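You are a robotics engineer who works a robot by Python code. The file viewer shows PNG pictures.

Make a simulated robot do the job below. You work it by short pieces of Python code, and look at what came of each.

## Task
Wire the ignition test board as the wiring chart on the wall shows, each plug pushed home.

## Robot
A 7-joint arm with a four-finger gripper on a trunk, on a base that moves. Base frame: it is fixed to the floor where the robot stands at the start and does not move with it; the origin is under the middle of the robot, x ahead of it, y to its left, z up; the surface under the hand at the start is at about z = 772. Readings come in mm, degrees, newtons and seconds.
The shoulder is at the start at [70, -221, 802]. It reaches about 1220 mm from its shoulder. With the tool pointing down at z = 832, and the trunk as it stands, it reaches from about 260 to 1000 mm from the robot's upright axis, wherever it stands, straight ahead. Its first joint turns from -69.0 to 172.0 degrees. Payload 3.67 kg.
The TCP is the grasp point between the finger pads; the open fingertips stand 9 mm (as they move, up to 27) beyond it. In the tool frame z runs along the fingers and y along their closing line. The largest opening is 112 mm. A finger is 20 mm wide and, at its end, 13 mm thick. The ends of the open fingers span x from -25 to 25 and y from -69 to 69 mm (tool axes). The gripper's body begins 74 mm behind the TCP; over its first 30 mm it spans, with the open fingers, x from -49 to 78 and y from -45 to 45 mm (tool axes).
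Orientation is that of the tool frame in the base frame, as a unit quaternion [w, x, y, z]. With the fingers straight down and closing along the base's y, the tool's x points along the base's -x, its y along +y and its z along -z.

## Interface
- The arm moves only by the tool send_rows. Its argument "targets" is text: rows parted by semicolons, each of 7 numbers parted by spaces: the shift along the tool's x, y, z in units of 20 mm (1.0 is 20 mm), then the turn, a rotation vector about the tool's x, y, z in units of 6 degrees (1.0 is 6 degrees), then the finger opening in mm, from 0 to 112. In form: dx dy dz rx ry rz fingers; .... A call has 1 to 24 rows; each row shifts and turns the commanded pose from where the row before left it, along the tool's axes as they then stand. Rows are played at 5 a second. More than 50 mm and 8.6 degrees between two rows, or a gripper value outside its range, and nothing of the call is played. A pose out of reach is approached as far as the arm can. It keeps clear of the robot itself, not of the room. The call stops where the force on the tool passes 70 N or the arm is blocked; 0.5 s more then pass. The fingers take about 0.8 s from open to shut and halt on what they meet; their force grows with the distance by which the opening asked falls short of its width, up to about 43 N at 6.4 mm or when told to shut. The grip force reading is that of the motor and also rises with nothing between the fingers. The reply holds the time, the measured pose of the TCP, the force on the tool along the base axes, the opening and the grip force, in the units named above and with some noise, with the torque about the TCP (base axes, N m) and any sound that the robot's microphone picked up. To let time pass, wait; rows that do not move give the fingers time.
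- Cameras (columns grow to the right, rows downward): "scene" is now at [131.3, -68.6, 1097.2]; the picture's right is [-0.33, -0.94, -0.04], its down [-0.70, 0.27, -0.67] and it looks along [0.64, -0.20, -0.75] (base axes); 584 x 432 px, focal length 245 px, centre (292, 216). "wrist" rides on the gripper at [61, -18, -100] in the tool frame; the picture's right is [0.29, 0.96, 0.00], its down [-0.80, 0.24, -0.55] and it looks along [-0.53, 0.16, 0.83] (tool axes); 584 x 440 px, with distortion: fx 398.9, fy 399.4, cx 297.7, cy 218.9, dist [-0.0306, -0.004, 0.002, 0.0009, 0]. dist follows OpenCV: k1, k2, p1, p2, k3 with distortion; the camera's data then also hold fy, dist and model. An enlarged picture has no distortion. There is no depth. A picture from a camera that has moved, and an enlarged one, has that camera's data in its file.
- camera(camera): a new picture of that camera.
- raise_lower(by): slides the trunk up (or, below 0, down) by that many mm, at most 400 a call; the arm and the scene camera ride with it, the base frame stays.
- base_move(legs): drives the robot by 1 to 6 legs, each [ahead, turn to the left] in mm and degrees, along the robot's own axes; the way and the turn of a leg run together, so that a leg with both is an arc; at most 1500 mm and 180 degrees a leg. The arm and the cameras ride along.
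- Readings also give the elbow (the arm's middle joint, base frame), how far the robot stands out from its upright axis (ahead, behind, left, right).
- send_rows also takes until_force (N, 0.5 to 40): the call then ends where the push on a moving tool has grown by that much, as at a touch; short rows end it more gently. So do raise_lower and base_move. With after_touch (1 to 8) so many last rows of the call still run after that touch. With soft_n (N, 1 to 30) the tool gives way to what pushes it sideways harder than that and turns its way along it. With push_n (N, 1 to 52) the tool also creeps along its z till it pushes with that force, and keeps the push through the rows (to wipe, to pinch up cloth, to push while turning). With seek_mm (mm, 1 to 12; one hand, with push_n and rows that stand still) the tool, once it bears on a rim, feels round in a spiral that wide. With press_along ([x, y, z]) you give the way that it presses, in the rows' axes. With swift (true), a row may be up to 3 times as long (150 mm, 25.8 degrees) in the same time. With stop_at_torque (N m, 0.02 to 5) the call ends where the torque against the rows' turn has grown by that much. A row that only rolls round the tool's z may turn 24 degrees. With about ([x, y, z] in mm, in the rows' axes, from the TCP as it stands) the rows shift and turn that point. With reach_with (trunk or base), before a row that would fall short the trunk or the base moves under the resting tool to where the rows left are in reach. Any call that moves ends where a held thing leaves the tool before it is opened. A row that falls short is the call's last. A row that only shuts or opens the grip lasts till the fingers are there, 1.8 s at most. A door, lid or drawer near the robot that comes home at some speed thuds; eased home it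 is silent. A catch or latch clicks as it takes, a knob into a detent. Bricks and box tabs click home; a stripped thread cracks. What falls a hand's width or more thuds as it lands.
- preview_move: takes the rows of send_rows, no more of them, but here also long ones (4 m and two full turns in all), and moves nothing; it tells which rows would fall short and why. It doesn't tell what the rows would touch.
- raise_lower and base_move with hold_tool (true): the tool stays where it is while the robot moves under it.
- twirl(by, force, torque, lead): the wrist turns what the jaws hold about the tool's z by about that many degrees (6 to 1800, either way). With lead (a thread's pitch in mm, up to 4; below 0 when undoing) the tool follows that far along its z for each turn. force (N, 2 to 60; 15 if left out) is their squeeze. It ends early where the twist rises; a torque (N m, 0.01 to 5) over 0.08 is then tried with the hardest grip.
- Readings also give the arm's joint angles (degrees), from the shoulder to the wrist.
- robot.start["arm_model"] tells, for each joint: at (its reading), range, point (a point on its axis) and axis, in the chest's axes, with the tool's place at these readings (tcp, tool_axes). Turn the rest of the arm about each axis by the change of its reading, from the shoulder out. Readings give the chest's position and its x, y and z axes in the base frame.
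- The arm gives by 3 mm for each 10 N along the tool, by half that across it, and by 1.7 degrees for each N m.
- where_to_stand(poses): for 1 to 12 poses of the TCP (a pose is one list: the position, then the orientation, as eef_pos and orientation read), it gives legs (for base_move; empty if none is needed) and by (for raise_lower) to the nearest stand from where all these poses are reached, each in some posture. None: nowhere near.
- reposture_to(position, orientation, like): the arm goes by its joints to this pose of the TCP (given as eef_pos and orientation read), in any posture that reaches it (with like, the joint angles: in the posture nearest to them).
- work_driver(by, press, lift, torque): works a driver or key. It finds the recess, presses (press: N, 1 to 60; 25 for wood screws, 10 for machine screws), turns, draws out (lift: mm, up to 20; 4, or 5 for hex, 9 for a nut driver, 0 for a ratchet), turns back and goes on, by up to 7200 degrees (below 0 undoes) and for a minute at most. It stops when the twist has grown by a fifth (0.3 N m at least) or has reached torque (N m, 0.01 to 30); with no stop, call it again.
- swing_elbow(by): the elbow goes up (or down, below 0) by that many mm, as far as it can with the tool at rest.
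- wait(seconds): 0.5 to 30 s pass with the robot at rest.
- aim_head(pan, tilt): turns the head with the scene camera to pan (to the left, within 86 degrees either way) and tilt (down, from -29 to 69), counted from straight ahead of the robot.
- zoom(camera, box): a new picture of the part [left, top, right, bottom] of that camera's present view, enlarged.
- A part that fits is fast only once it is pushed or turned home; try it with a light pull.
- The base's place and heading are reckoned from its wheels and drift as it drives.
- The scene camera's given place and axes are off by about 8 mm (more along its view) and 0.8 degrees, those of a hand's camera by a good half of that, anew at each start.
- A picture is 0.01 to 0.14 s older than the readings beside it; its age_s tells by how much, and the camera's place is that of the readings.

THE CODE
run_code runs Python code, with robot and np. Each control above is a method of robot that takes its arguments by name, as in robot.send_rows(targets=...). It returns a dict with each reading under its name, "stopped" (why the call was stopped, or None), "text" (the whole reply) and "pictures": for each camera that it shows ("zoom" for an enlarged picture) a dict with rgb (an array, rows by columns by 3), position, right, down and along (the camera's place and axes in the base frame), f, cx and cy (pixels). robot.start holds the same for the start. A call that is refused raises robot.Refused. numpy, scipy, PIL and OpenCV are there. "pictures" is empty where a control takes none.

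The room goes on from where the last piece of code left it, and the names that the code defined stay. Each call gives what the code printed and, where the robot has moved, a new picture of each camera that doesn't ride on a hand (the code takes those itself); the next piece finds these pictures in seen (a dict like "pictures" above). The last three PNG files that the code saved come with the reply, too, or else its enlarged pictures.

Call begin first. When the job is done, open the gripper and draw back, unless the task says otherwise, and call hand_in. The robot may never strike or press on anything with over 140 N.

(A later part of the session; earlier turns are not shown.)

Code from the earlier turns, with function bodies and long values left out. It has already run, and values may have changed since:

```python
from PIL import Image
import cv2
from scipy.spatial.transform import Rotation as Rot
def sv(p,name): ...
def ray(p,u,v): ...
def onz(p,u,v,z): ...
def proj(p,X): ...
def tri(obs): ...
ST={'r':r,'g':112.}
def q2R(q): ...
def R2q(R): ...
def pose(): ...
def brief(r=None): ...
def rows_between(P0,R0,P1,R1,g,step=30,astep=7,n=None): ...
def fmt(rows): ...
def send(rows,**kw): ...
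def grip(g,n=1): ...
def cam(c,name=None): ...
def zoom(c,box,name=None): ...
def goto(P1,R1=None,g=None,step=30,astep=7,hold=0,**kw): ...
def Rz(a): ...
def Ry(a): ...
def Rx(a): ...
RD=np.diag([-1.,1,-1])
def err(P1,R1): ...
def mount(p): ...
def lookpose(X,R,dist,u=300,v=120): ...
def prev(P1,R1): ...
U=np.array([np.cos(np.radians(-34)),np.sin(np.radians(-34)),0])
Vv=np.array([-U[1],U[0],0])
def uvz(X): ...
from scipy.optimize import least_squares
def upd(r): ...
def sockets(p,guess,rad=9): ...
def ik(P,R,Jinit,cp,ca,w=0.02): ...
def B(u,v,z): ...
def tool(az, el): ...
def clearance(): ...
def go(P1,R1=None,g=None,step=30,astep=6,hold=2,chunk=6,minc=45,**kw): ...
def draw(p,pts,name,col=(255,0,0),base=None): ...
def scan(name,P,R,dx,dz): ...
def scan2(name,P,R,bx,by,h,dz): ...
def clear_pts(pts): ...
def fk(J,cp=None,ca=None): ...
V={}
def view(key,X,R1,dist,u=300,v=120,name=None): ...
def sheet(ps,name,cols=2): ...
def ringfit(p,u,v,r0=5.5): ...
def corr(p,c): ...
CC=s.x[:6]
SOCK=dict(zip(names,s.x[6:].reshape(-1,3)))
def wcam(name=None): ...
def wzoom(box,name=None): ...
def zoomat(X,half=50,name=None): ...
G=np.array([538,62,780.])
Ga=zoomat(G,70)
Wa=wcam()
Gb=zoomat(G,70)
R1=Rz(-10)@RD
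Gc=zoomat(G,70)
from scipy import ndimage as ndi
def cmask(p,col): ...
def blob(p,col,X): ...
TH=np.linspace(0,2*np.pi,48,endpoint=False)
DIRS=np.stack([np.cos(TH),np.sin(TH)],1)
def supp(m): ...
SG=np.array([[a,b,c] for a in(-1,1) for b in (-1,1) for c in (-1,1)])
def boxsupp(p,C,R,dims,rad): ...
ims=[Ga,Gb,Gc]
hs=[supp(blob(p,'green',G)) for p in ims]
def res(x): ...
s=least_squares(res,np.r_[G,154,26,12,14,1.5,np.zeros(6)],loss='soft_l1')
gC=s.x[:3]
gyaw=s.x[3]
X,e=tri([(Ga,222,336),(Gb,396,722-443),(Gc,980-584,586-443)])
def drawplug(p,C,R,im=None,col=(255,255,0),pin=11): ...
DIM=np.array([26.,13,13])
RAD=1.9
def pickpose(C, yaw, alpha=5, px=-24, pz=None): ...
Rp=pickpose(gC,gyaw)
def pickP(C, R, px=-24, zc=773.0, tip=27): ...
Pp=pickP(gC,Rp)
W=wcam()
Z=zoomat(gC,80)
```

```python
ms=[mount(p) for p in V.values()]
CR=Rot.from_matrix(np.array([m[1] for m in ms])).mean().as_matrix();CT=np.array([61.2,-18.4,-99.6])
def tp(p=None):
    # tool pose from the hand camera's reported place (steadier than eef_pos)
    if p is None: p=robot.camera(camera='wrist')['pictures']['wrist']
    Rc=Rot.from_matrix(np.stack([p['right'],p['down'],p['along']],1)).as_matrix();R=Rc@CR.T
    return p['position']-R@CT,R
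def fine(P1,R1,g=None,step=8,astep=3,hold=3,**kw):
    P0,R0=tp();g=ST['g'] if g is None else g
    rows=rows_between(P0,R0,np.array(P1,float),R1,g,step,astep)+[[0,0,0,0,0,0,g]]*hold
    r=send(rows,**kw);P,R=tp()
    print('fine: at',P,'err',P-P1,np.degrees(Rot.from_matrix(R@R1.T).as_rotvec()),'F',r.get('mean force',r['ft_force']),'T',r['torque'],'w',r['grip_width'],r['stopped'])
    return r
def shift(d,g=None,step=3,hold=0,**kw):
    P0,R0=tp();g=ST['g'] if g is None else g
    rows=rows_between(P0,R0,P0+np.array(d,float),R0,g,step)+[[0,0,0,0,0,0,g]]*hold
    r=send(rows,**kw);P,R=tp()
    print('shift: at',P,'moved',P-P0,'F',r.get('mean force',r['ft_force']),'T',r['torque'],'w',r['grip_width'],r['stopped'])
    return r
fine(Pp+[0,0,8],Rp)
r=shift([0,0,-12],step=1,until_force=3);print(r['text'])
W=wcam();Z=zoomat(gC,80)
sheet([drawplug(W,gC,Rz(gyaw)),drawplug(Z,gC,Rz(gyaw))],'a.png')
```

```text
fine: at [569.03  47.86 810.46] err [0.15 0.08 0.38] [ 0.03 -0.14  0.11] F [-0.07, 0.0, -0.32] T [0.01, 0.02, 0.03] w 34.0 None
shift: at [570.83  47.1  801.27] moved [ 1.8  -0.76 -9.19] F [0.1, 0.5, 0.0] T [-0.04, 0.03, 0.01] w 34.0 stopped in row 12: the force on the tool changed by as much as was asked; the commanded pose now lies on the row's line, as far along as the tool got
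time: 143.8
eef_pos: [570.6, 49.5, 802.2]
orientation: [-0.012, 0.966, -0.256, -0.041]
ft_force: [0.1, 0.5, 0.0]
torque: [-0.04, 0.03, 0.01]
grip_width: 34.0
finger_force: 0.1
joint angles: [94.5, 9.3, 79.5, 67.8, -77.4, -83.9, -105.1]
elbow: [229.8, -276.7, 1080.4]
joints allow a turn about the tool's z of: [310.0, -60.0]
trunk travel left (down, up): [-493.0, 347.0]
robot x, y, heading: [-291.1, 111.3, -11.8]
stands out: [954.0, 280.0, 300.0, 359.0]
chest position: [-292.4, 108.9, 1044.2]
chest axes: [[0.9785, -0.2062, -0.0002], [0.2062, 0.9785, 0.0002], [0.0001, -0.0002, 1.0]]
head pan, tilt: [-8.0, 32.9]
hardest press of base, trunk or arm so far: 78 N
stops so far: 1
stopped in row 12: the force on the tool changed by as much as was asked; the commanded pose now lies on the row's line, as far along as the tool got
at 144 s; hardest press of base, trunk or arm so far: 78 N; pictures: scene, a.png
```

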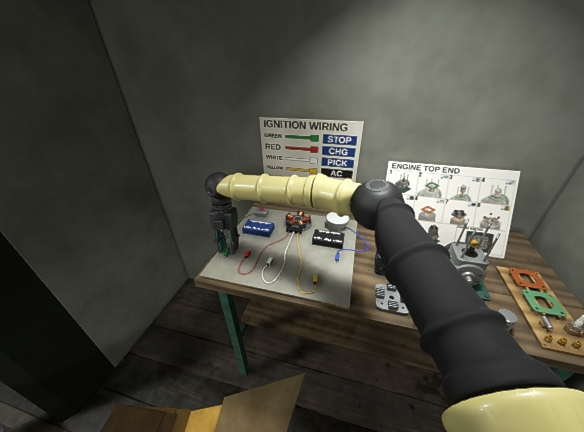

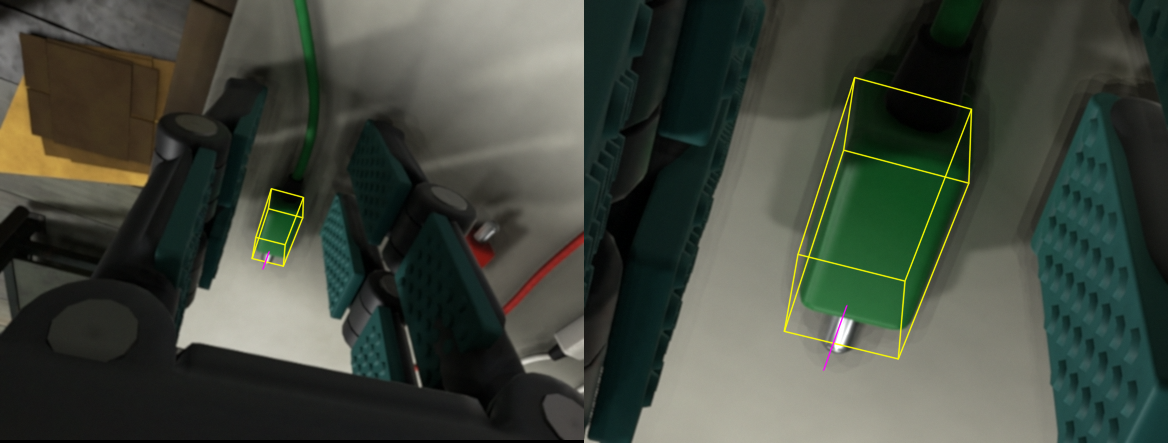

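```python
def rel(d,g=None,n=1,hold=0,**kw):
    # shift by d (base axes) from the commanded pose
    R0=tp()[1];g=ST['g'] if g is None else g
    rows=[list(R0.T@np.array(d,float)/n/20)+[0,0,0,g]]*n+[[0,0,0,0,0,0,g]]*hold
    r=send(rows,**kw)
    print('rel: at',r['eef_pos'],tp()[0],'F',r.get('mean force',r['ft_force']),'T',r['torque'],'w',r['grip_width'],r['finger_force'],r['stopped'])
    return r
rel([0,0,0.5])
r=send([[0,0,0,0,0,0,g] for g in (28,22,18,14,10,6,6,6)]);brief()
W=wcam();Z=zoomat(gC,80)
sheet([drawplug(W,gC,Rz(gyaw)),drawplug(Z,gC,Rz(gyaw))],'a.png')
```

```text
rel: at [571.1, 49.9, 802.2] [571.29  47.53 801.2 ] F [-0.4, 0.0, 1.0] T [-0.03, 0.03, -0.02] w 34.0 0.7 None
t 147.0 pos [571.1, 48.4, 801.5] q [-0.01, 0.965, -0.257, -0.042] F [-1.0, 1.1, 1.7] T [0.01, 0.05, 0.01] w 13.1 ff 43.0 stop None
   J [94.5, 9.2, 79.4, 67.7, -77.2, -83.8, -105.1] elbow [226.6, -272.3, 1080.1]
at 147 s; hardest press of base, trunk or arm so far: 78 N; pictures: scene, a.png
```

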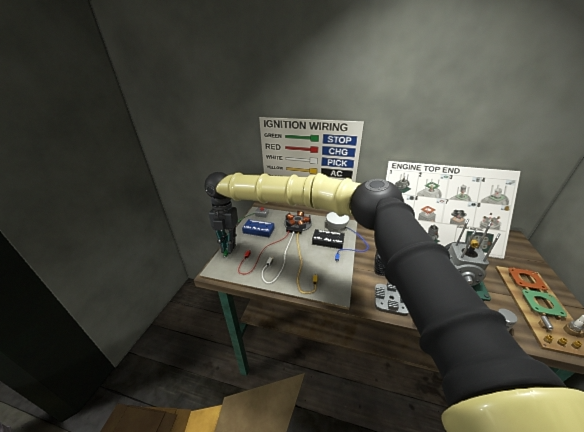

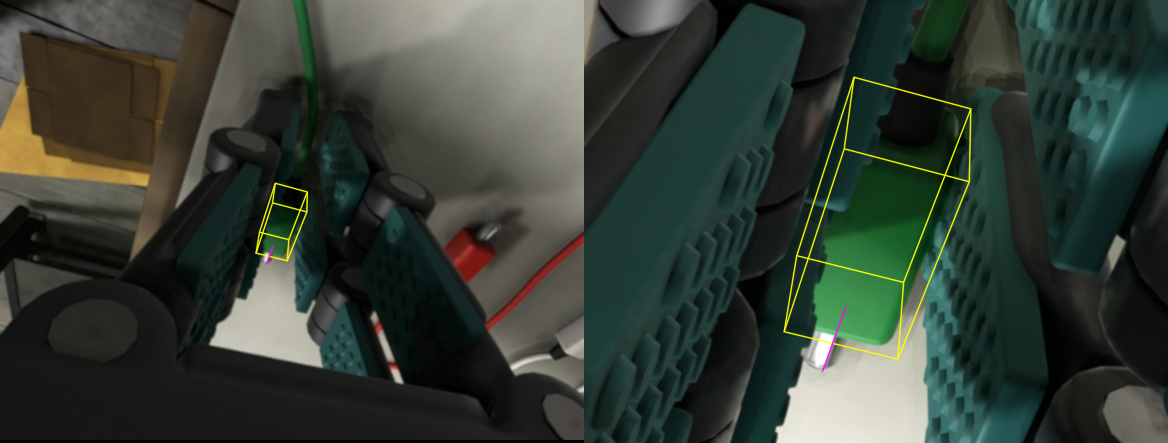

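```python
rel([0,0,25],n=4,hold=2)
Z1=zoomat(tp()[0]+tp()[1]@np.array([-24,0,24.7]),80)
PL=np.array([-24,0,24.5])
def place(C,R): return np.array(C)-R@PL
go(place(B(470,335,860),tool(-33,70)),tool(-33,70),step=15,astep=5);brief()
go(place(B(520,300,885),tool(-36.4,30)),tool(-36.4,30),step=15,astep=5);brief();print(clearance())
W=wcam();Z=zoomat(tp()[0]+tp()[1]@PL,80)
S=cam('scene');u,v=proj(S,tp()[0])[0];Zs=zoom('scene',[u-50,v-30,u+50,v+44])
sheet([Z1,Z,W,Zs],'a.png')
```

```text
rel: at [570.5, 49.0, 825.9] [569.04  47.56 825.54] F [-0.4, 0.61, 0.09] T [0.0, -0.02, 0.02] w 13.1 43.0 None
t 150.2 pos [588.7, 8.1, 893.3] q [0.05, 0.945, -0.28, 0.163] F [0.8, 0.0, 0.8] T [-0.03, 0.01, -0.01] w 13.1 ff 42.8 stop None
   J [105.2, 12.4, 72.8, 79.8, -92.7, -78.4, -91.6] elbow [206.3, -301.9, 1181.2]
t 153.7 pos [591.8, -35.6, 917.1] q [0.154, 0.822, -0.273, 0.475] F [-0.2, 0.5, -0.4] T [0.01, 0.02, 0.01] w 13.1 ff 43.3 stop None
   J [112.7, 10.4, 58.4, 94.4, -127.3, -82.2, -63.1] elbow [187.1, -282.3, 1234.0]
(205, 'fore-table')
at 154 s; hardest press of base, trunk or arm so far: 78 N; pictures: scene, a.png
```

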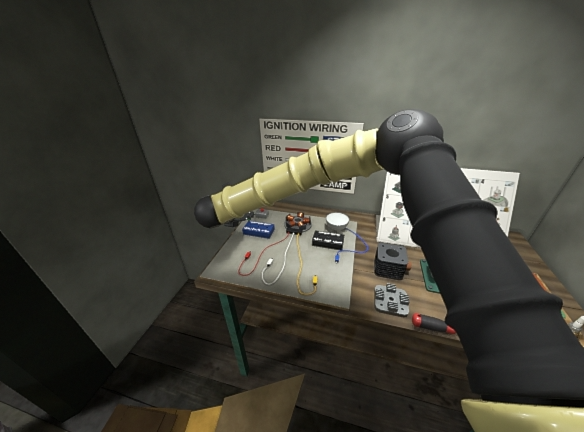

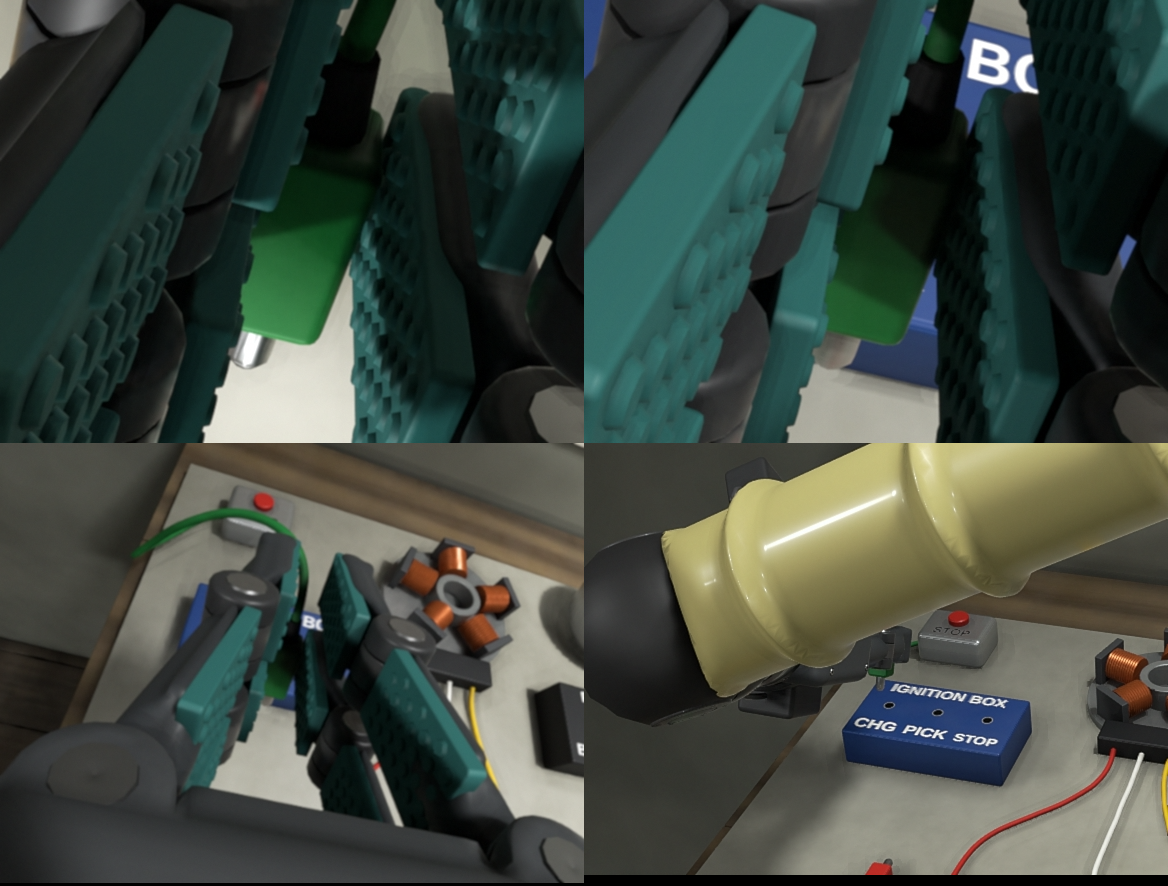

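```python
def intool(p,T):
    P,R=T;q=dict(p);q['position']=R.T@(p['position']-P)
    for k in('right','down','along'): q[k]=R.T@p[k]
    return q
Zt=intool(Z,tp())
print(Zt['position'])
for n,u,v,z in [('tip',829-584,364,26.7),('frontTopRight',905-584,342,19.6),('frontTopMid',862-584,337,19.6),('rearTopRight',955-584,178,17.5)]:
    print(n,onz(Zt,u,v,z))
Rl=Ry(0)@(Rp.T@Rz(gyaw));print(Rl)
im=drawplug(Zt,PL,Rl,pin=9);Image.fromarray(im).save('b.png')
Ri=tool(-36.4,5)
print(prev(place(SOCK['STOP']+[0,0,22+25],Ri),Ri))
go(place(SOCK['STOP']+[0,0,22+45],Ri),Ri,step=12,astep=4,minc=30);brief();print(clearance())
W=wcam();Z=zoomat(tp()[0]+tp()[1]@PL+[0,0,-30],80)
S=cam('scene');u,v=proj(S,SOCK['STOP'])[0];Zs=zoom('scene',[u-50,v-44,u+50,v+30])
def marks(p,pts,im=None,col=(255,0,0),s=6):
    im=p['rgb'].copy() if im is None else im
    for u,v in proj(p,pts): cv2.drawMarker(im,(int(round(u)),int(round(v))),col,cv2.MARKER_CROSS,s*2,1)
    return im
sheet([marks(W,list(SOCK.values())),marks(Z,list(SOCK.values())),Zs],'a.png')
```

```text
[  61.89  -17.59 -105.81]
tip [-46.41   0.45  26.7 ]
frontTopRight [-35.12   6.7   19.6 ]
frontTopMid [-35.84   2.    19.6 ]
rearTopRight [-11.91   5.29  17.5 ]
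[[-1.   -0.   -0.09]
 [-0.    1.    0.  ]
 [ 0.09  0.   -1.  ]]
every row is in reach
t 156.2 pos [603.5, -100.3, 892.9] q [0.211, 0.701, -0.231, 0.641] F [0.1, -0.2, 0.5] T [-0.03, 0.01, -0.02] w 13.1 ff 42.7 stop None
   J [113.1, 6.2, 42.6, 96.0, -147.8, -89.3, -46.6] elbow [205.0, -254.3, 1231.3]
(89, 'fore-table')
at 156 s; hardest press of base, trunk or arm so far: 78 N; pictures: scene, b.png, a.png
```

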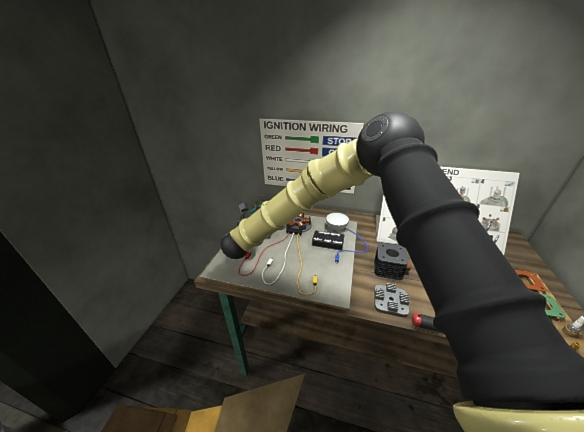

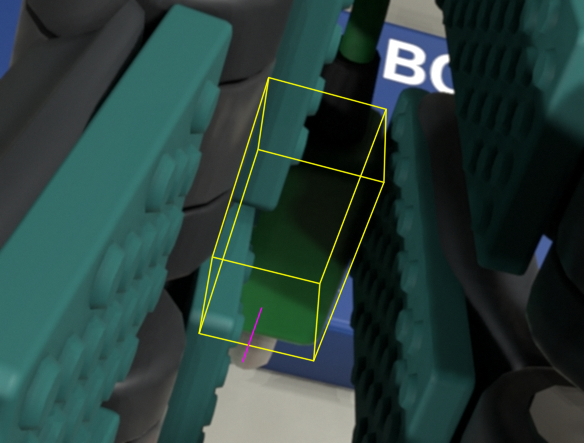

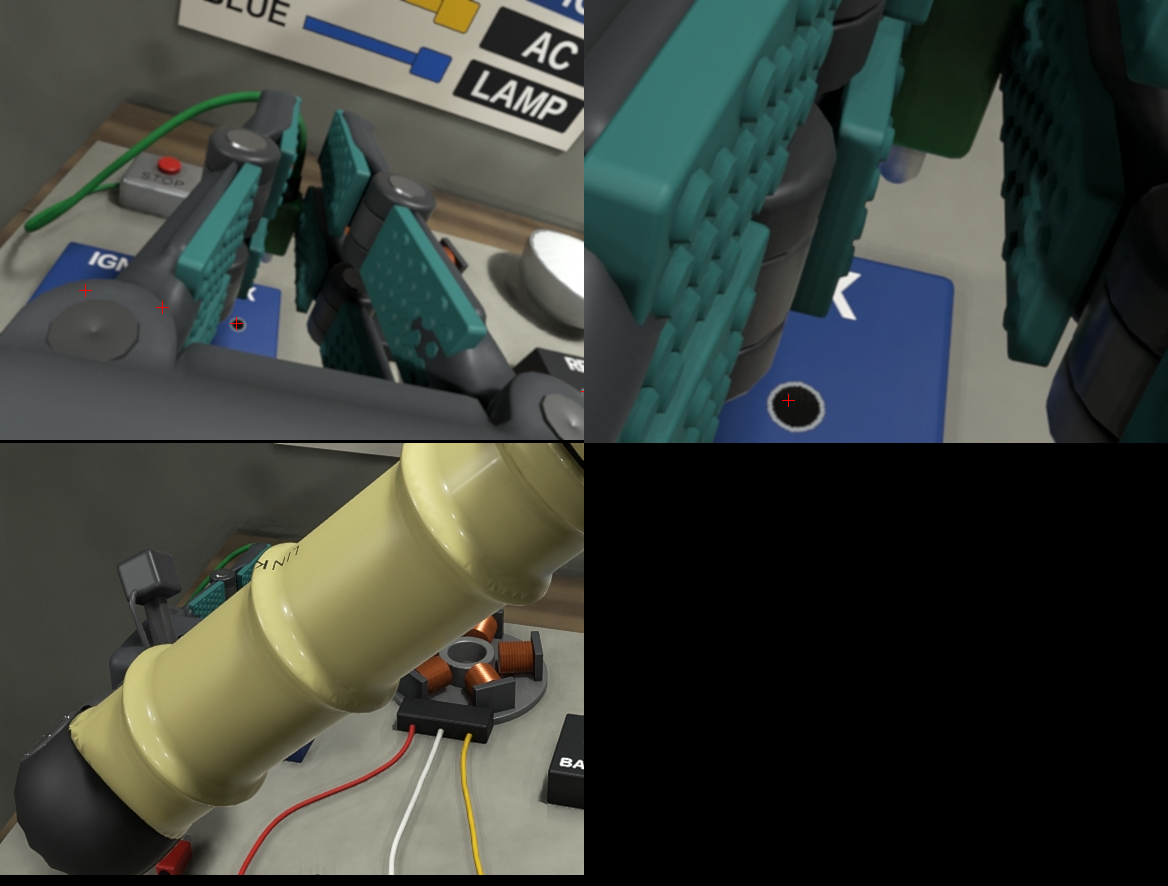

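```python
TIP=np.array([-46.2,0.2,26.5])
for n in SOCK: SOCK[n][2]=800.6
def tipto(X,R): return np.array(X)-R@TIP
def look_sock(name,half=45):
    T=tp();X=T[0]+T[1]@TIP
    Z=zoomat((X+SOCK[name])/2,half)
    im=marks(Z,[SOCK[name]]);im=marks(Z,[X,[X[0],X[1],SOCK[name][2]]],im,(0,255,255))
    print('tip',X,'rel sock (u,v,z)',uvz(X-SOCK[name]),'axis',T[1]@Rl[:,0])
    return Z,im
fine(tipto(SOCK['STOP']+[0,0,18],Ri),Ri)
Za,ia=look_sock('STOP')
fine(tipto(SOCK['STOP']+[0,0,7],Ri),Ri,step=4)
Zb,ib=look_sock('STOP')
S=cam('scene');u,v=proj(S,SOCK['STOP'])[0];Zs=zoom('scene',[u-50,v-30,u+50,v+44])
sheet([ia,ib,wcam(),Zs],'a.png');print(clearance())
```

```text
fine: at [603.63 -97.63 866.04] err [ 0.81  0.58 -0.89] [ 0.04  0.06 -0.04] F [-0.08, -0.14, -0.25] T [-0.03, 0.01, -0.01] w 13.1 None
tip [ 621.46 -111.05  817.68] rel sock (u,v,z) [ 0.29  0.92 17.08] axis [-0.  0. -1.]
fine: at [603.15 -98.56 855.99] err [ 0.33 -0.35  0.06] [-0.11 -0.   -0.09] F [-0.03, -0.28, -0.2] T [0.0, 0.05, 0.04] w 13.1 None
tip [ 621.02 -112.12  807.69] rel sock (u,v,z) [ 0.52 -0.22  7.09] axis [ 0. -0. -1.]
(52, 'fore-table')
at 159 s; hardest press of base, trunk or arm so far: 78 N; pictures: scene, a.png
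```

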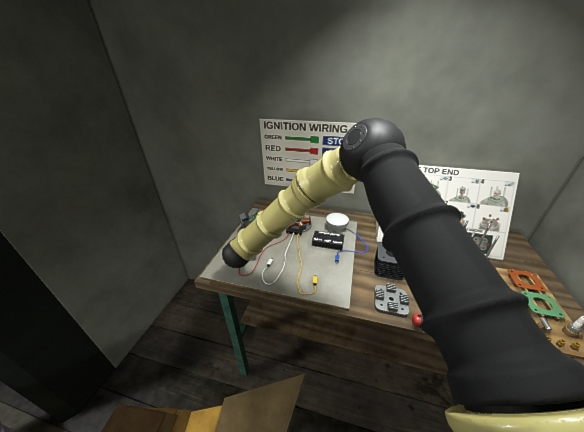

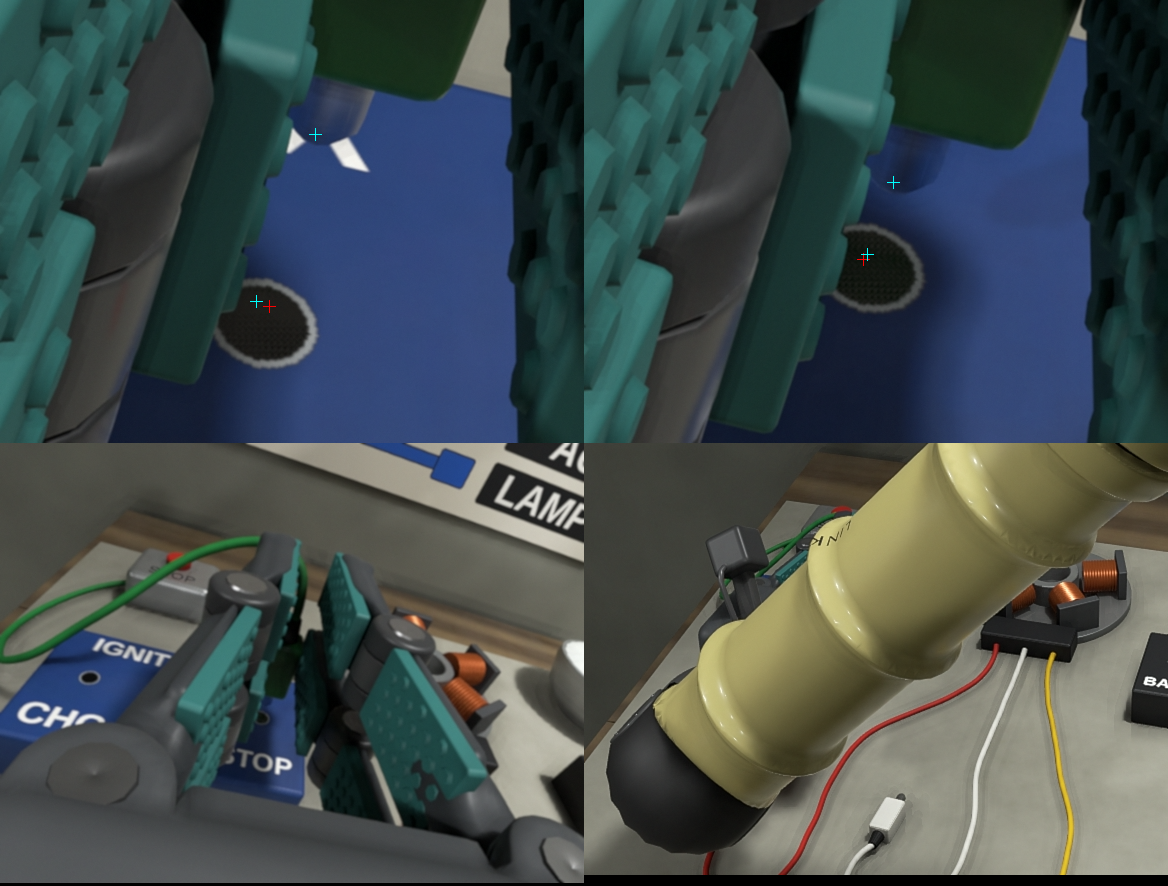

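```python
rel(-0.8*U-0.2*Vv+[0,0,-3],n=2,hold=1)
r=rel([0,0,-16],n=16,until_force=5)
Zb,ib=look_sock('STOP');print(r['text'][-400:])
sheet([ib,wcam()],'a.png')
```

```text
rel: at [603.3, -97.1, 854.0] [603.12 -99.23 853.54] F [-0.7, 0.1, 0.1] T [0.01, -0.01, -0.05] w 13.1 42.5 None
rel: at [603.0, -96.8, 848.0] [602.85 -97.84 847.38] F [-1.3, 1.6, 0.3] T [0.08, 0.01, 0.03] w 13.1 43.0 stopped in row 7: the force on the tool changed by as much as was asked; the commanded pose now lies on the row's line, as far along as the tool got
tip [ 620.7  -111.2   799.01] rel sock (u,v,z) [-0.26  0.36 -1.59] axis [-0.  0. -1.]
out: [952.0, 280.0, 300.0, 304.0]
chest position: [-291.9, 110.0, 1051.0]
chest axes: [[0.9785, -0.2061, -0.0002], [0.2061, 0.9785, 0.0], [0.0002, 0.0, 1.0]]
head pan, tilt: [-7.9, 32.9]
hardest press of base, trunk or arm so far: 78 N
stops so far: 1
stopped in row 7: the force on the tool changed by as much as was asked; the commanded pose now lies on the row's line, as far along as the tool got
at 162 s; hardest press of base, trunk or arm so far: 78 N; pictures: scene, a.png
```

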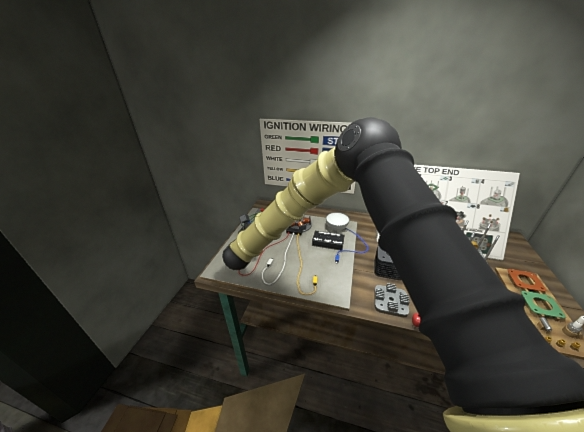

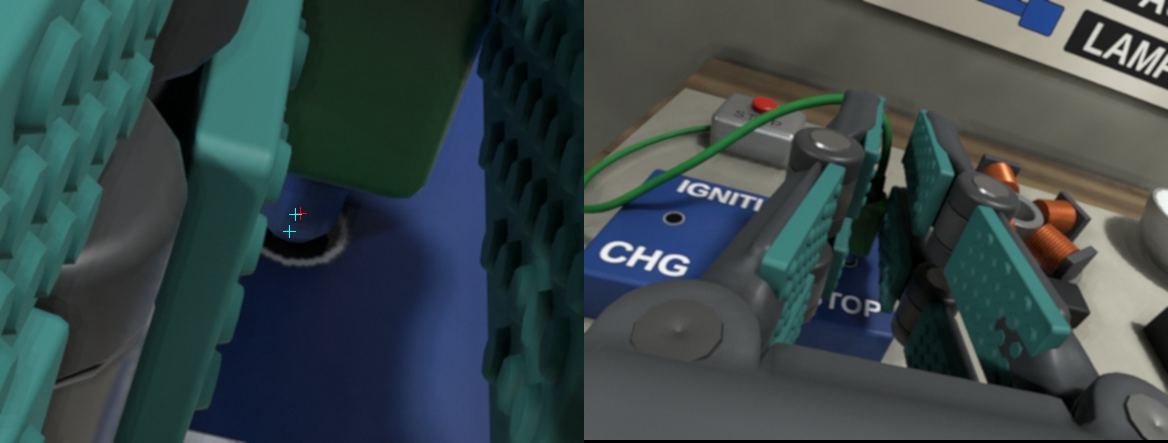

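```python
def sounds(r): return [l for l in r['text'].split('\n') if any(w in l.lower() for w in('click','sound','thud','heard','snap'))]
rel(-0.7*U,hold=2)
for i in range(6):
    r=rel([0,0,-1.5],n=2,hold=2);print(sounds(r))
    if np.linalg.norm(r['mean force'])>14: break
Zb,ib=look_sock('STOP')
sheet([ib,wcam()],'a.png')
```

```text
rel: at [602.7, -96.8, 847.9] [602.87 -98.98 848.92] F [1.77, 0.68, 0.52] T [0.02, -0.1, 0.05] w 13.1 42.4 None
rel: at [603.2, -96.8, 847.2] [603.28 -98.68 847.02] F [2.45, 0.1, 1.73] T [0.02, -0.21, 0.06] w 13.1 43.2 None
[]
rel: at [602.7, -96.3, 846.0] [601.56 -98.11 847.62] F [2.72, 0.28, 2.87] T [-0.04, -0.19, 0.04] w 13.1 43.3 None
[]
rel: at [603.9, -97.4, 845.2] [602.12 -97.49 844.57] F [0.02, 0.26, 4.01] T [-0.08, -0.07, 0.02] w 13.1 42.2 None
[]
rel: at [603.5, -96.7, 845.1] [601.65 -98.45 844.96] F [-0.21, 0.25, 5.29] T [-0.07, -0.13, -0.03] w 13.1 42.5 None
[]
rel: at [602.6, -97.2, 844.4] [601.93 -97.93 845.02] F [-0.13, -0.1, 7.34] T [-0.06, -0.12, -0.04] w 13.1 42.6 None
[]
rel: at [603.1, -95.7, 843.6] [602.35 -97.85 844.06] F [-0.44, -0.37, 9.05] T [-0.15, -0.15, -0.02] w 13.1 42.8 None
[]
tip [ 620.6  -111.59  795.95] rel sock (u,v,z) [-0.12 -0.01 -4.65] axis [ 0.01 -0.01 -1.  ]
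at 168 s; hardest press of base, trunk or arm so far: 78 N; pictures: scene, a.png
```

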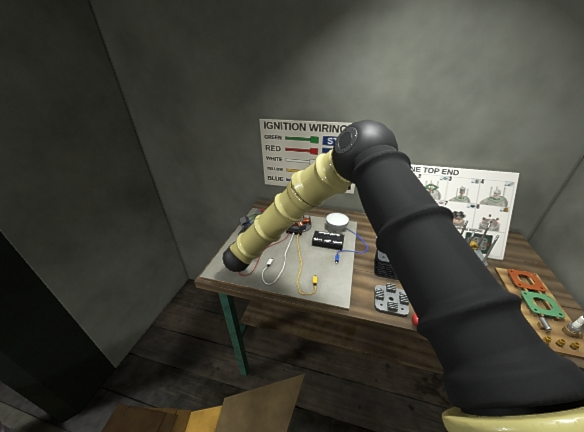

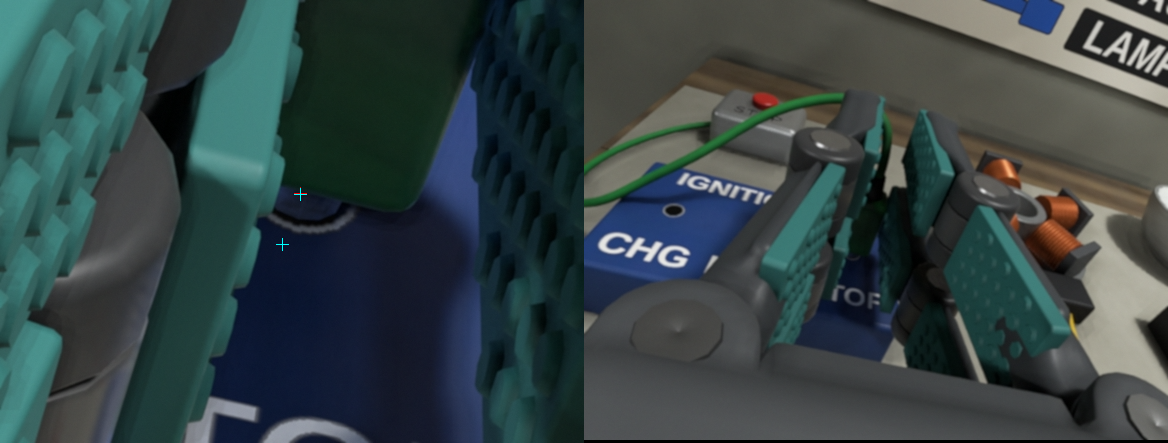

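```python
for i in range(10):
    r=rel([0,0,-1.5],n=2,hold=2);print(sounds(r))
    if np.linalg.norm(r['mean force'])>20: break
Zb,ib=look_sock('STOP')
sheet([ib,wcam()],'a.png')
```

```text
rel: at [603.4, -96.2, 843.0] [602.61 -97.01 843.18] F [-0.63, -0.59, 11.75] T [-0.16, -0.15, -0.01] w 13.1 42.6 None
[]
rel: at [602.4, -96.8, 839.2] [602.53 -97.4  840.19] F [-0.23, -0.83, 8.94] T [-0.18, -0.13, -0.03] w 13.1 42.6 None
['heard: snap']
rel: at [603.1, -96.2, 838.8] [601.96 -97.24 838.57] F [-0.86, -0.79, 8.74] T [-0.15, -0.16, -0.03] w 13.1 42.5 None
[]
rel: at [603.3, -96.7, 838.1] [602.02 -97.25 837.95] F [-2.6, -0.79, 10.52] T [-0.16, -0.1, -0.06] w 13.1 42.9 None
[]
rel: at [603.1, -96.7, 838.0] [602.67 -97.7  838.73] F [-2.79, -0.23, 15.29] T [-0.2, -0.14, -0.01] w 13.1 42.9 None
[]
rel: at [603.0, -96.7, 838.0] [602.55 -97.65 838.75] F [-2.07, 1.17, 17.39] T [-0.15, -0.17, -0.04] w 13.1 43.2 None
[]
rel: at [602.9, -96.6, 837.9] [601.42 -97.28 838.76] F [-2.11, -0.19, 22.47] T [-0.22, -0.18, 0.0] w 13.1 43.0 None
[]
tip [ 619.97 -111.29  790.84] rel sock (u,v,z) [-0.81 -0.11 -9.76] axis [ 0.01 -0.01 -1.  ]
at 174 s; hardest press of base, trunk or arm so far: 78 N; pictures: scene, a.png
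```

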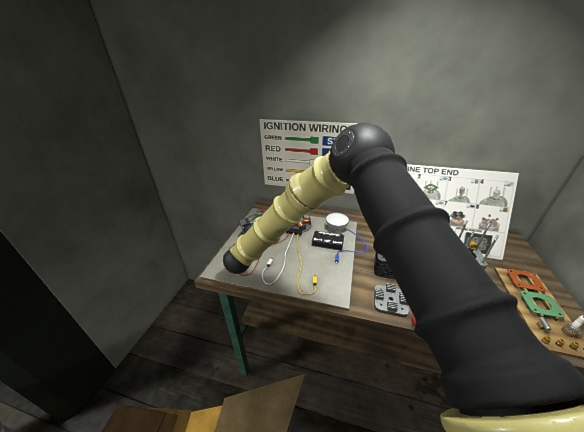

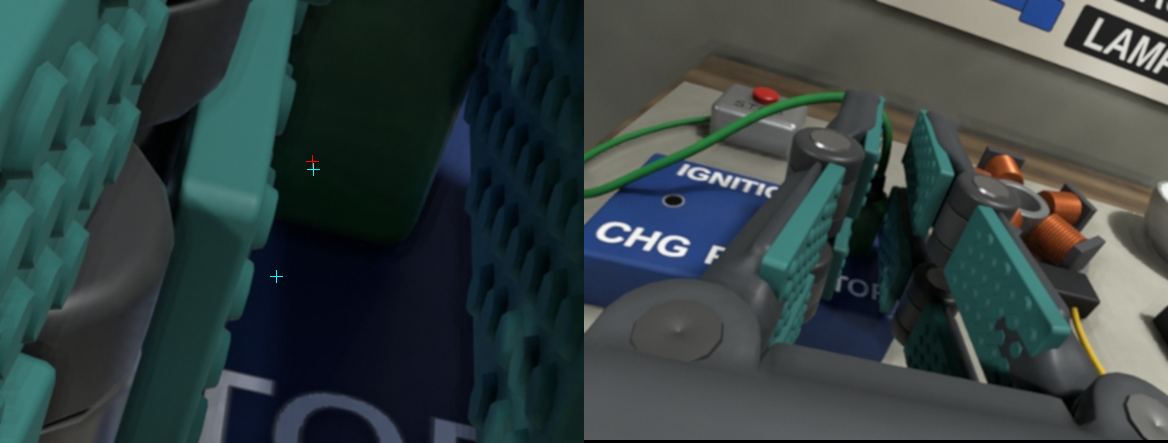

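```python
def unload(target=0.5,maxn=10):
    F=np.array(ST['r'].get('mean force',ST['r']['ft_force']))
    for i in range(maxn):
        if F[2]<target+0.6: break
        r=rel([0,0,float(np.clip((F[2]-target)*0.25,0.4,4))],n=2,hold=3);F=np.array(r['mean force']);print(sounds(r))
    return F
unload(-2)
Zb,ib=look_sock('STOP')
sheet([ib,wcam()],'a.png')
```

```text
rel: at [603.2, -96.7, 838.1] [602.39 -97.06 838.92] F [-2.37, -0.14, 12.1] T [-0.21, -0.17, 0.02] w 13.1 42.8 None
[]
rel: at [603.5, -97.0, 838.3] [601.93 -98.93 838.24] F [-1.29, 1.64, 2.92] T [-0.02, -0.03, 0.0] w 13.1 42.6 None
[]
rel: at [603.5, -97.0, 838.3] [601.99 -98.92 838.28] F [-0.04, 0.62, 0.72] T [0.01, -0.08, 0.02] w 13.1 42.9 None
[]
rel: at [603.6, -97.2, 838.5] [604.   -98.21 839.59] F [-1.26, 2.98, -1.61] T [0.1, 0.04, 0.04] w 13.1 42.7 None
[]
tip [ 621.85 -111.49  791.19] rel sock (u,v,z) [ 0.86  0.77 -9.41] axis [-0.  0. -1.]
at 178 s; hardest press of base, trunk or arm so far: 78 N; pictures: scene, a.png
```

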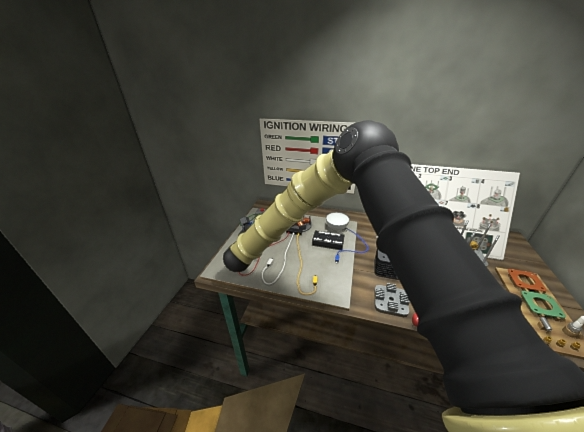

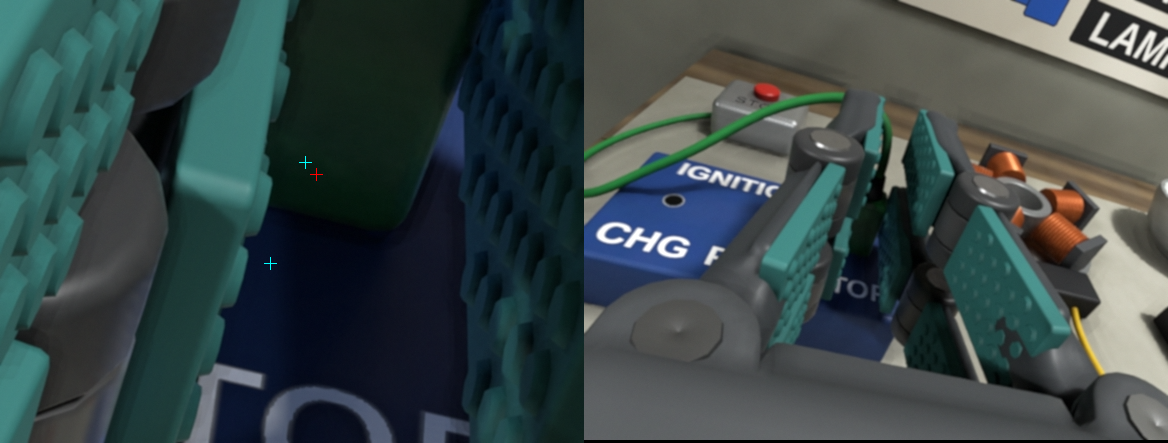

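```python
rel([0,0,-1.0],hold=1)
r=send([[0,0,0,0,0,0,g] for g in (12,16,21,26,26)]);brief()
rel(-35*U+[0,0,3],n=6,hold=1,until_force=4)
rel(-15*U+[0,0,25],n=3,hold=1,g=50)
W=wcam();Z=zoomat(SOCK['STOP']+[0,0,13],55)
Rup=Rz(-36.4)@Ry(90)
sheet([W,Z,drawplug(Z,SOCK['STOP']+[0,0,13],Rup)],'a.png')
```

```text
rel: at [603.5, -97.1, 838.4] [603.82 -99.22 839.01] F [-0.5, 1.8, 0.6] T [0.07, 0.02, 0.0] w 13.1 42.9 None
t 180.8 pos [602.9, -98.1, 838.4] q [0.214, 0.7, -0.228, 0.642] F [0.1, -0.4, 0.3] T [0.02, -0.04, -0.01] w 25.6 ff 0.0 stop None
   J [111.7, 1.0, 36.1, 93.8, -145.4, -87.4, -40.1] elbow [219.9, -208.7, 1216.3]
rel: at [575.2, -77.8, 841.4] [574.86 -79.97 841.83] F [-0.2, 0.2, -0.4] T [-0.01, 0.02, 0.03] w 25.6 0.0 None
rel: at [562.0, -69.3, 865.5] [561.67 -72.04 865.3 ] F [-0.2, 0.0, -0.4] T [-0.04, 0.01, 0.02] w 49.5 0.1 None
at 184 s; hardest press of base, trunk or arm so far: 78 N; pictures: scene, a.png
```

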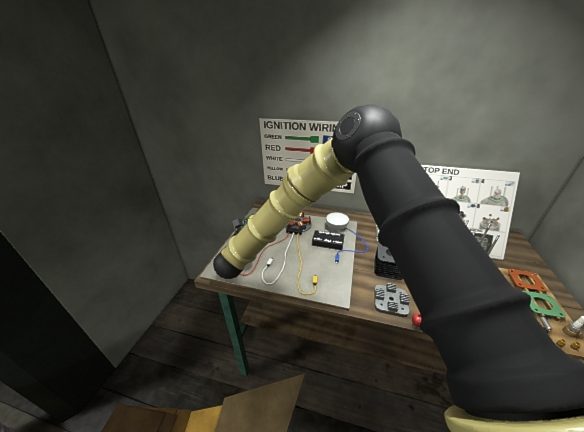

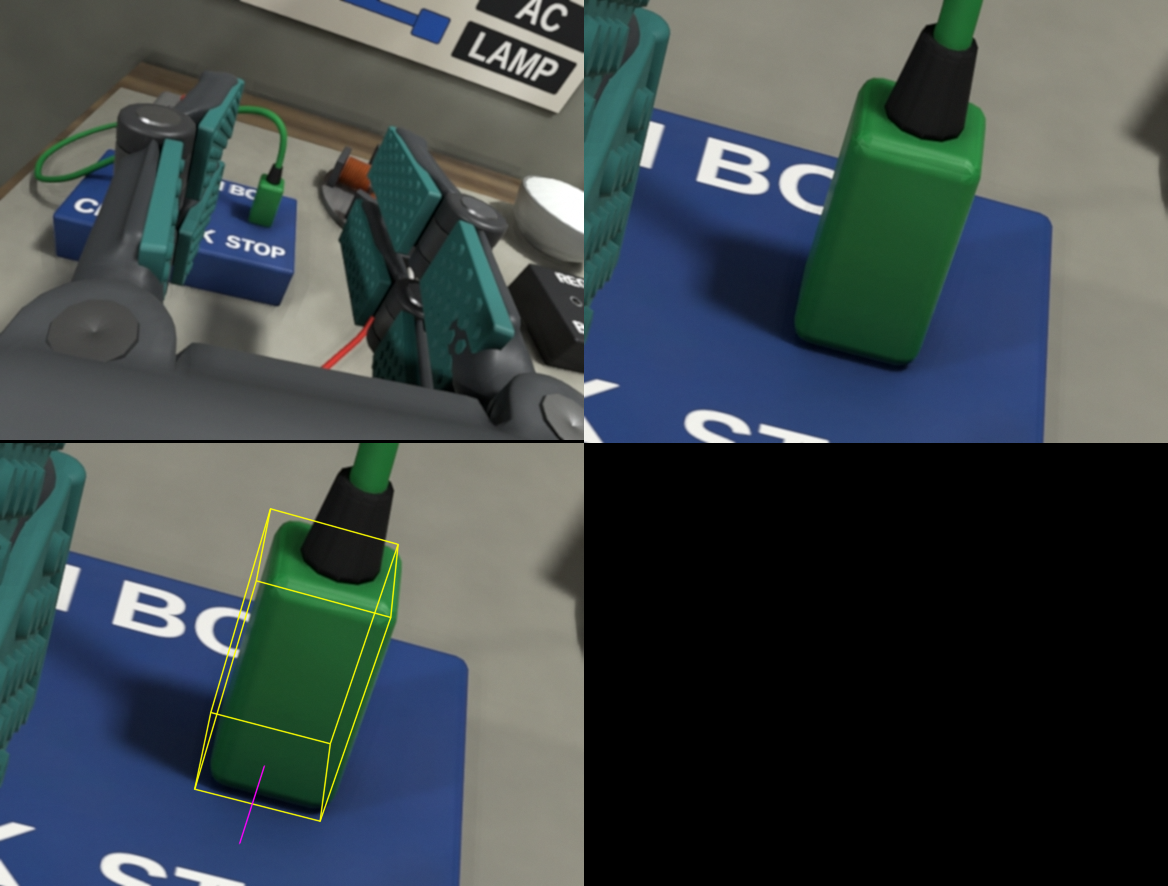

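```python
go(B(470,270,950),tool(-36,45),g=112,step=20,astep=6)
view('g1',SOCK['PICK']+[0,0,20],tool(-36,60),260,v=130)
view('g2',SOCK['PICK']+[0,0,20],Rz(60)@RD,280,v=130)
view('g3',SOCK['PICK']+[0,0,20],Rz(-36)@RD,280,v=130)
for k in('g1','g2','g3'): V[k]=corr(V[k],CC)
S=cam('scene');u,v=proj(S,SOCK['STOP'])[0];Zs=zoom('scene',[u-55,v-30,u+45,v+44])
sheet([V['g1'],V['g2'],V['g3'],Zs],'a.png')
```

```text
g1 [610.8 -48.6 959.9] [116.6, 12.2, 61.2, 80.9, -90.8, -72.3, -88.6] (260, 'upper-parts')
g2 [ 635.9 -119.   981.2] [110.3, 13.0, 67.0, 56.4, -63.6, -86.5, -33.4] (179, 'fore-wall')
g3 [608.2 -70.9 981.2] [117.0, 10.1, 56.2, 62.9, -52.7, -79.7, 65.0] (229, 'fore-wall')
at 195 s; hardest press of base, trunk or arm so far: 78 N; pictures: scene, a.png
```

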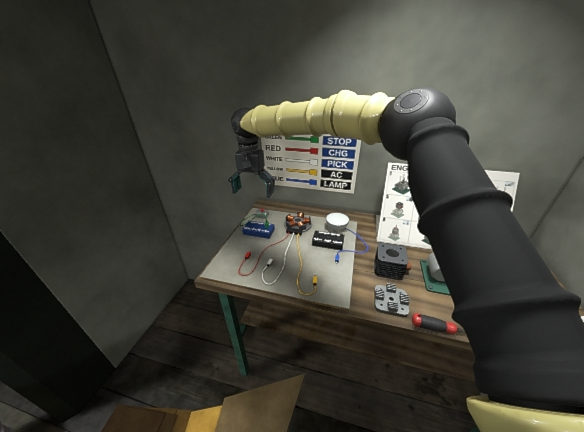

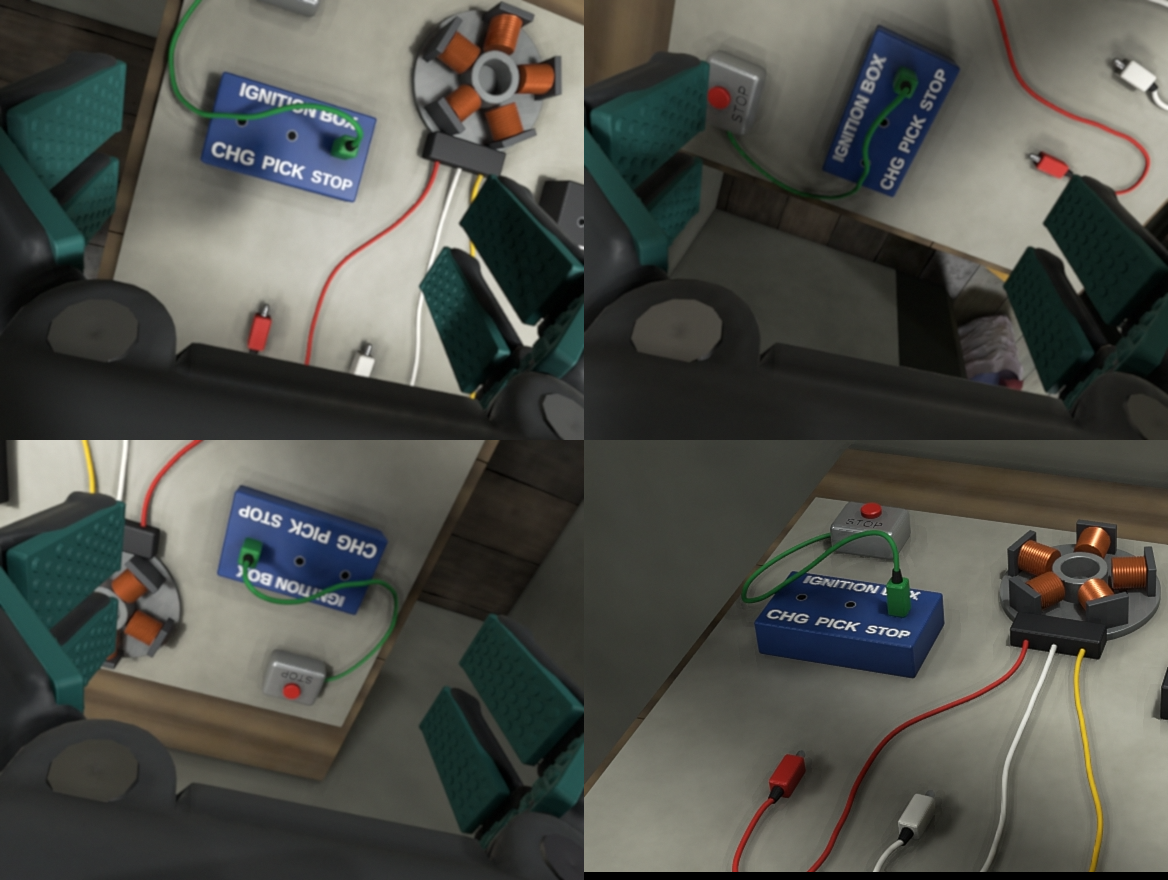

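```python
Wc=np.array([455,-74,779.]);wyaw=-38
R1=Rz(wyaw)@RD
go(lookpose(Wc,R1,180,300,130)+[0,0,70],R1,astep=8)
go(lookpose(Wc,R1,180,300,130),R1,hold=3,g=80);print(pose()[0],clearance())
Wa=wcam();Za=zoomat(Wc,70)
sheet([Wa,Za],'a.png')
```

```text
[454.8 -74.2 847. ] (219, 'fore-boardthings')
at 198 s; hardest press of base, trunk or arm so far: 78 N; pictures: scene, a.png
```

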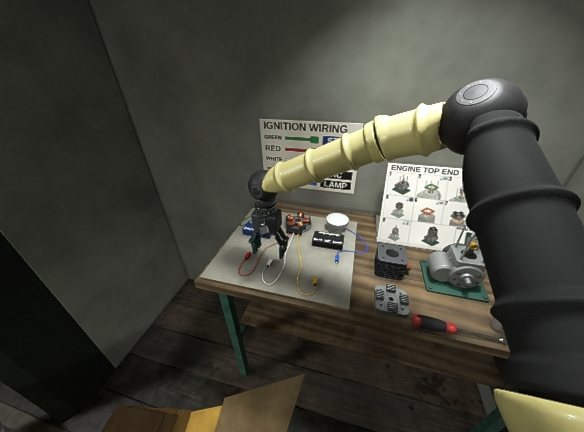

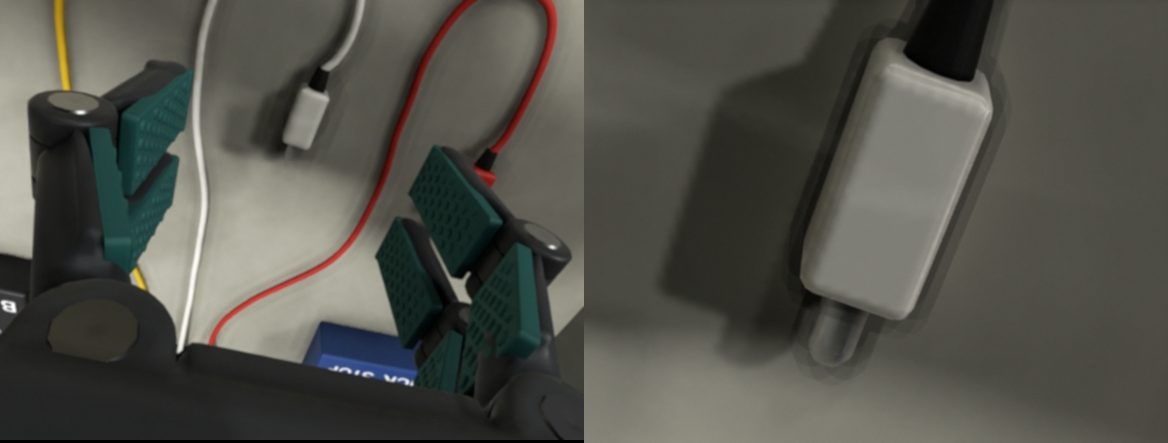

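```python
def fitflat(p,h,C0,yaw0,z=778.8,w=None):
    f=lambda x:(boxsupp(p,np.r_[x[:2],z],Rz(x[2]),DIM,RAD)-h)*(1 if w is None else w)
    s=least_squares(f,np.r_[C0[:2],yaw0],loss='soft_l1');print('fit',s.x,'rms',np.std(s.fun))
    return np.r_[s.x[:2],z],s.x[2]
hp=np.array([(878,44),(890,38),(904,42),(979,72),(988,84),(992,108),(991,120),(915,310),(906,320),(895,319),(810,292),(801,280),(802,250),(805,235)],float)-[584,0]
Wc,wyaw=fitflat(Za,(hp@DIRS.T).max(0),Wc,wyaw)
def footprint(p,P,R,g,im=None):
    im=p['rgb'].copy() if im is None else im
    for sx in(-1,1):
        for sy in(-1,1):
            q=np.array([[sx*5,sy*g/2,27],[sx*25,sy*g/2,27],[sx*25,sy*(g/2+13),27],[sx*5,sy*(g/2+13),27]])@R.T+P
            cv2.polylines(im,[np.round(proj(p,q)).astype(np.int32)],True,(0,255,255),1)
    return im
Rp=pickpose(Wc,wyaw);Pp=pickP(Wc,Rp);print(Pp)
Zb=zoomat(Wc+Rz(wyaw)@[-15,0,0],130)
sheet([drawplug(Za,Wc,Rz(wyaw),pin=9),footprint(Zb,Pp,Rp,34)],'a.png')
```

```text
fit [451.56 -70.51 -40.54] rms 0.8353811643142434
[431.7  -53.53 802.08]
at 198 s; hardest press of base, trunk or arm so far: 78 N; pictures: a.png
```

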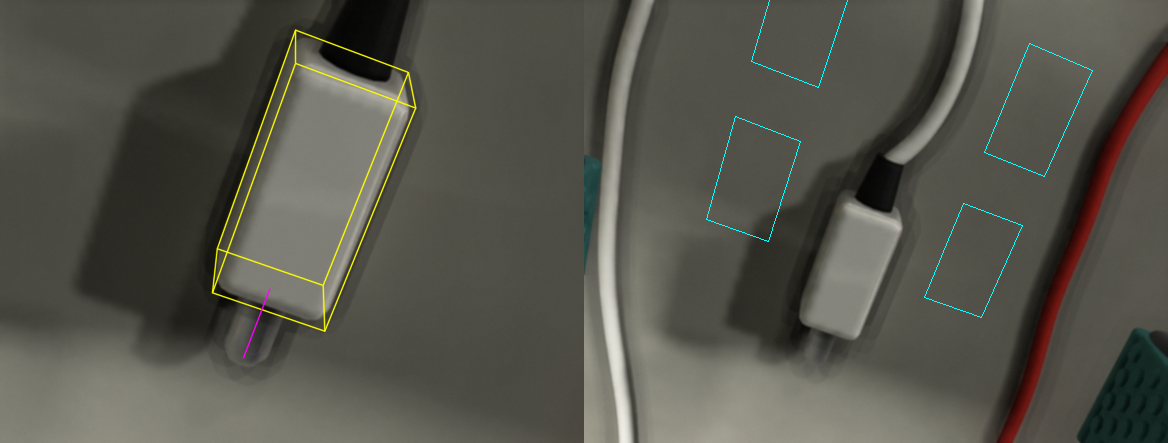

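```python
def descend(C,yaw,g=34):
    Rp=pickpose(C,yaw);Pp=pickP(C,Rp)
    go(Pp+[0,0,25],Rp,g=g,hold=3,step=15)
    fine(Pp+[0,0,7],Rp)
    r=rel([0,0,-12],n=12,until_force=3)
    W=wcam();Z=zoomat(C,80)
    sheet([drawplug(W,C,Rz(yaw),pin=9),drawplug(Z,C,Rz(yaw),pin=9)],'a.png')
    T=tp();print('plug in tool',T[1].T@(C-T[0]))
descend(Wc,wyaw)
```

```text
fine: at [432.73 -53.2  808.51] err [ 1.03  0.33 -0.56] [ 0.01 -0.01  0.06] F [0.02, 0.18, -0.03] T [-0.01, 0.01, 0.0] w 33.9 None
rel: at [432.3, -51.0, 801.4] [432.91 -54.43 801.87] F [-0.8, 0.3, 1.5] T [0.03, -0.02, -0.03] w 33.9 0.1 stopped in row 9: the force on the tool changed by as much as was asked; the commanded pose now lies on the row's line, as far along as the tool got
plug in tool [-22.53  -0.09  25.12]
at 203 s; hardest press of base, trunk or arm so far: 78 N; pictures: scene, a.png
```

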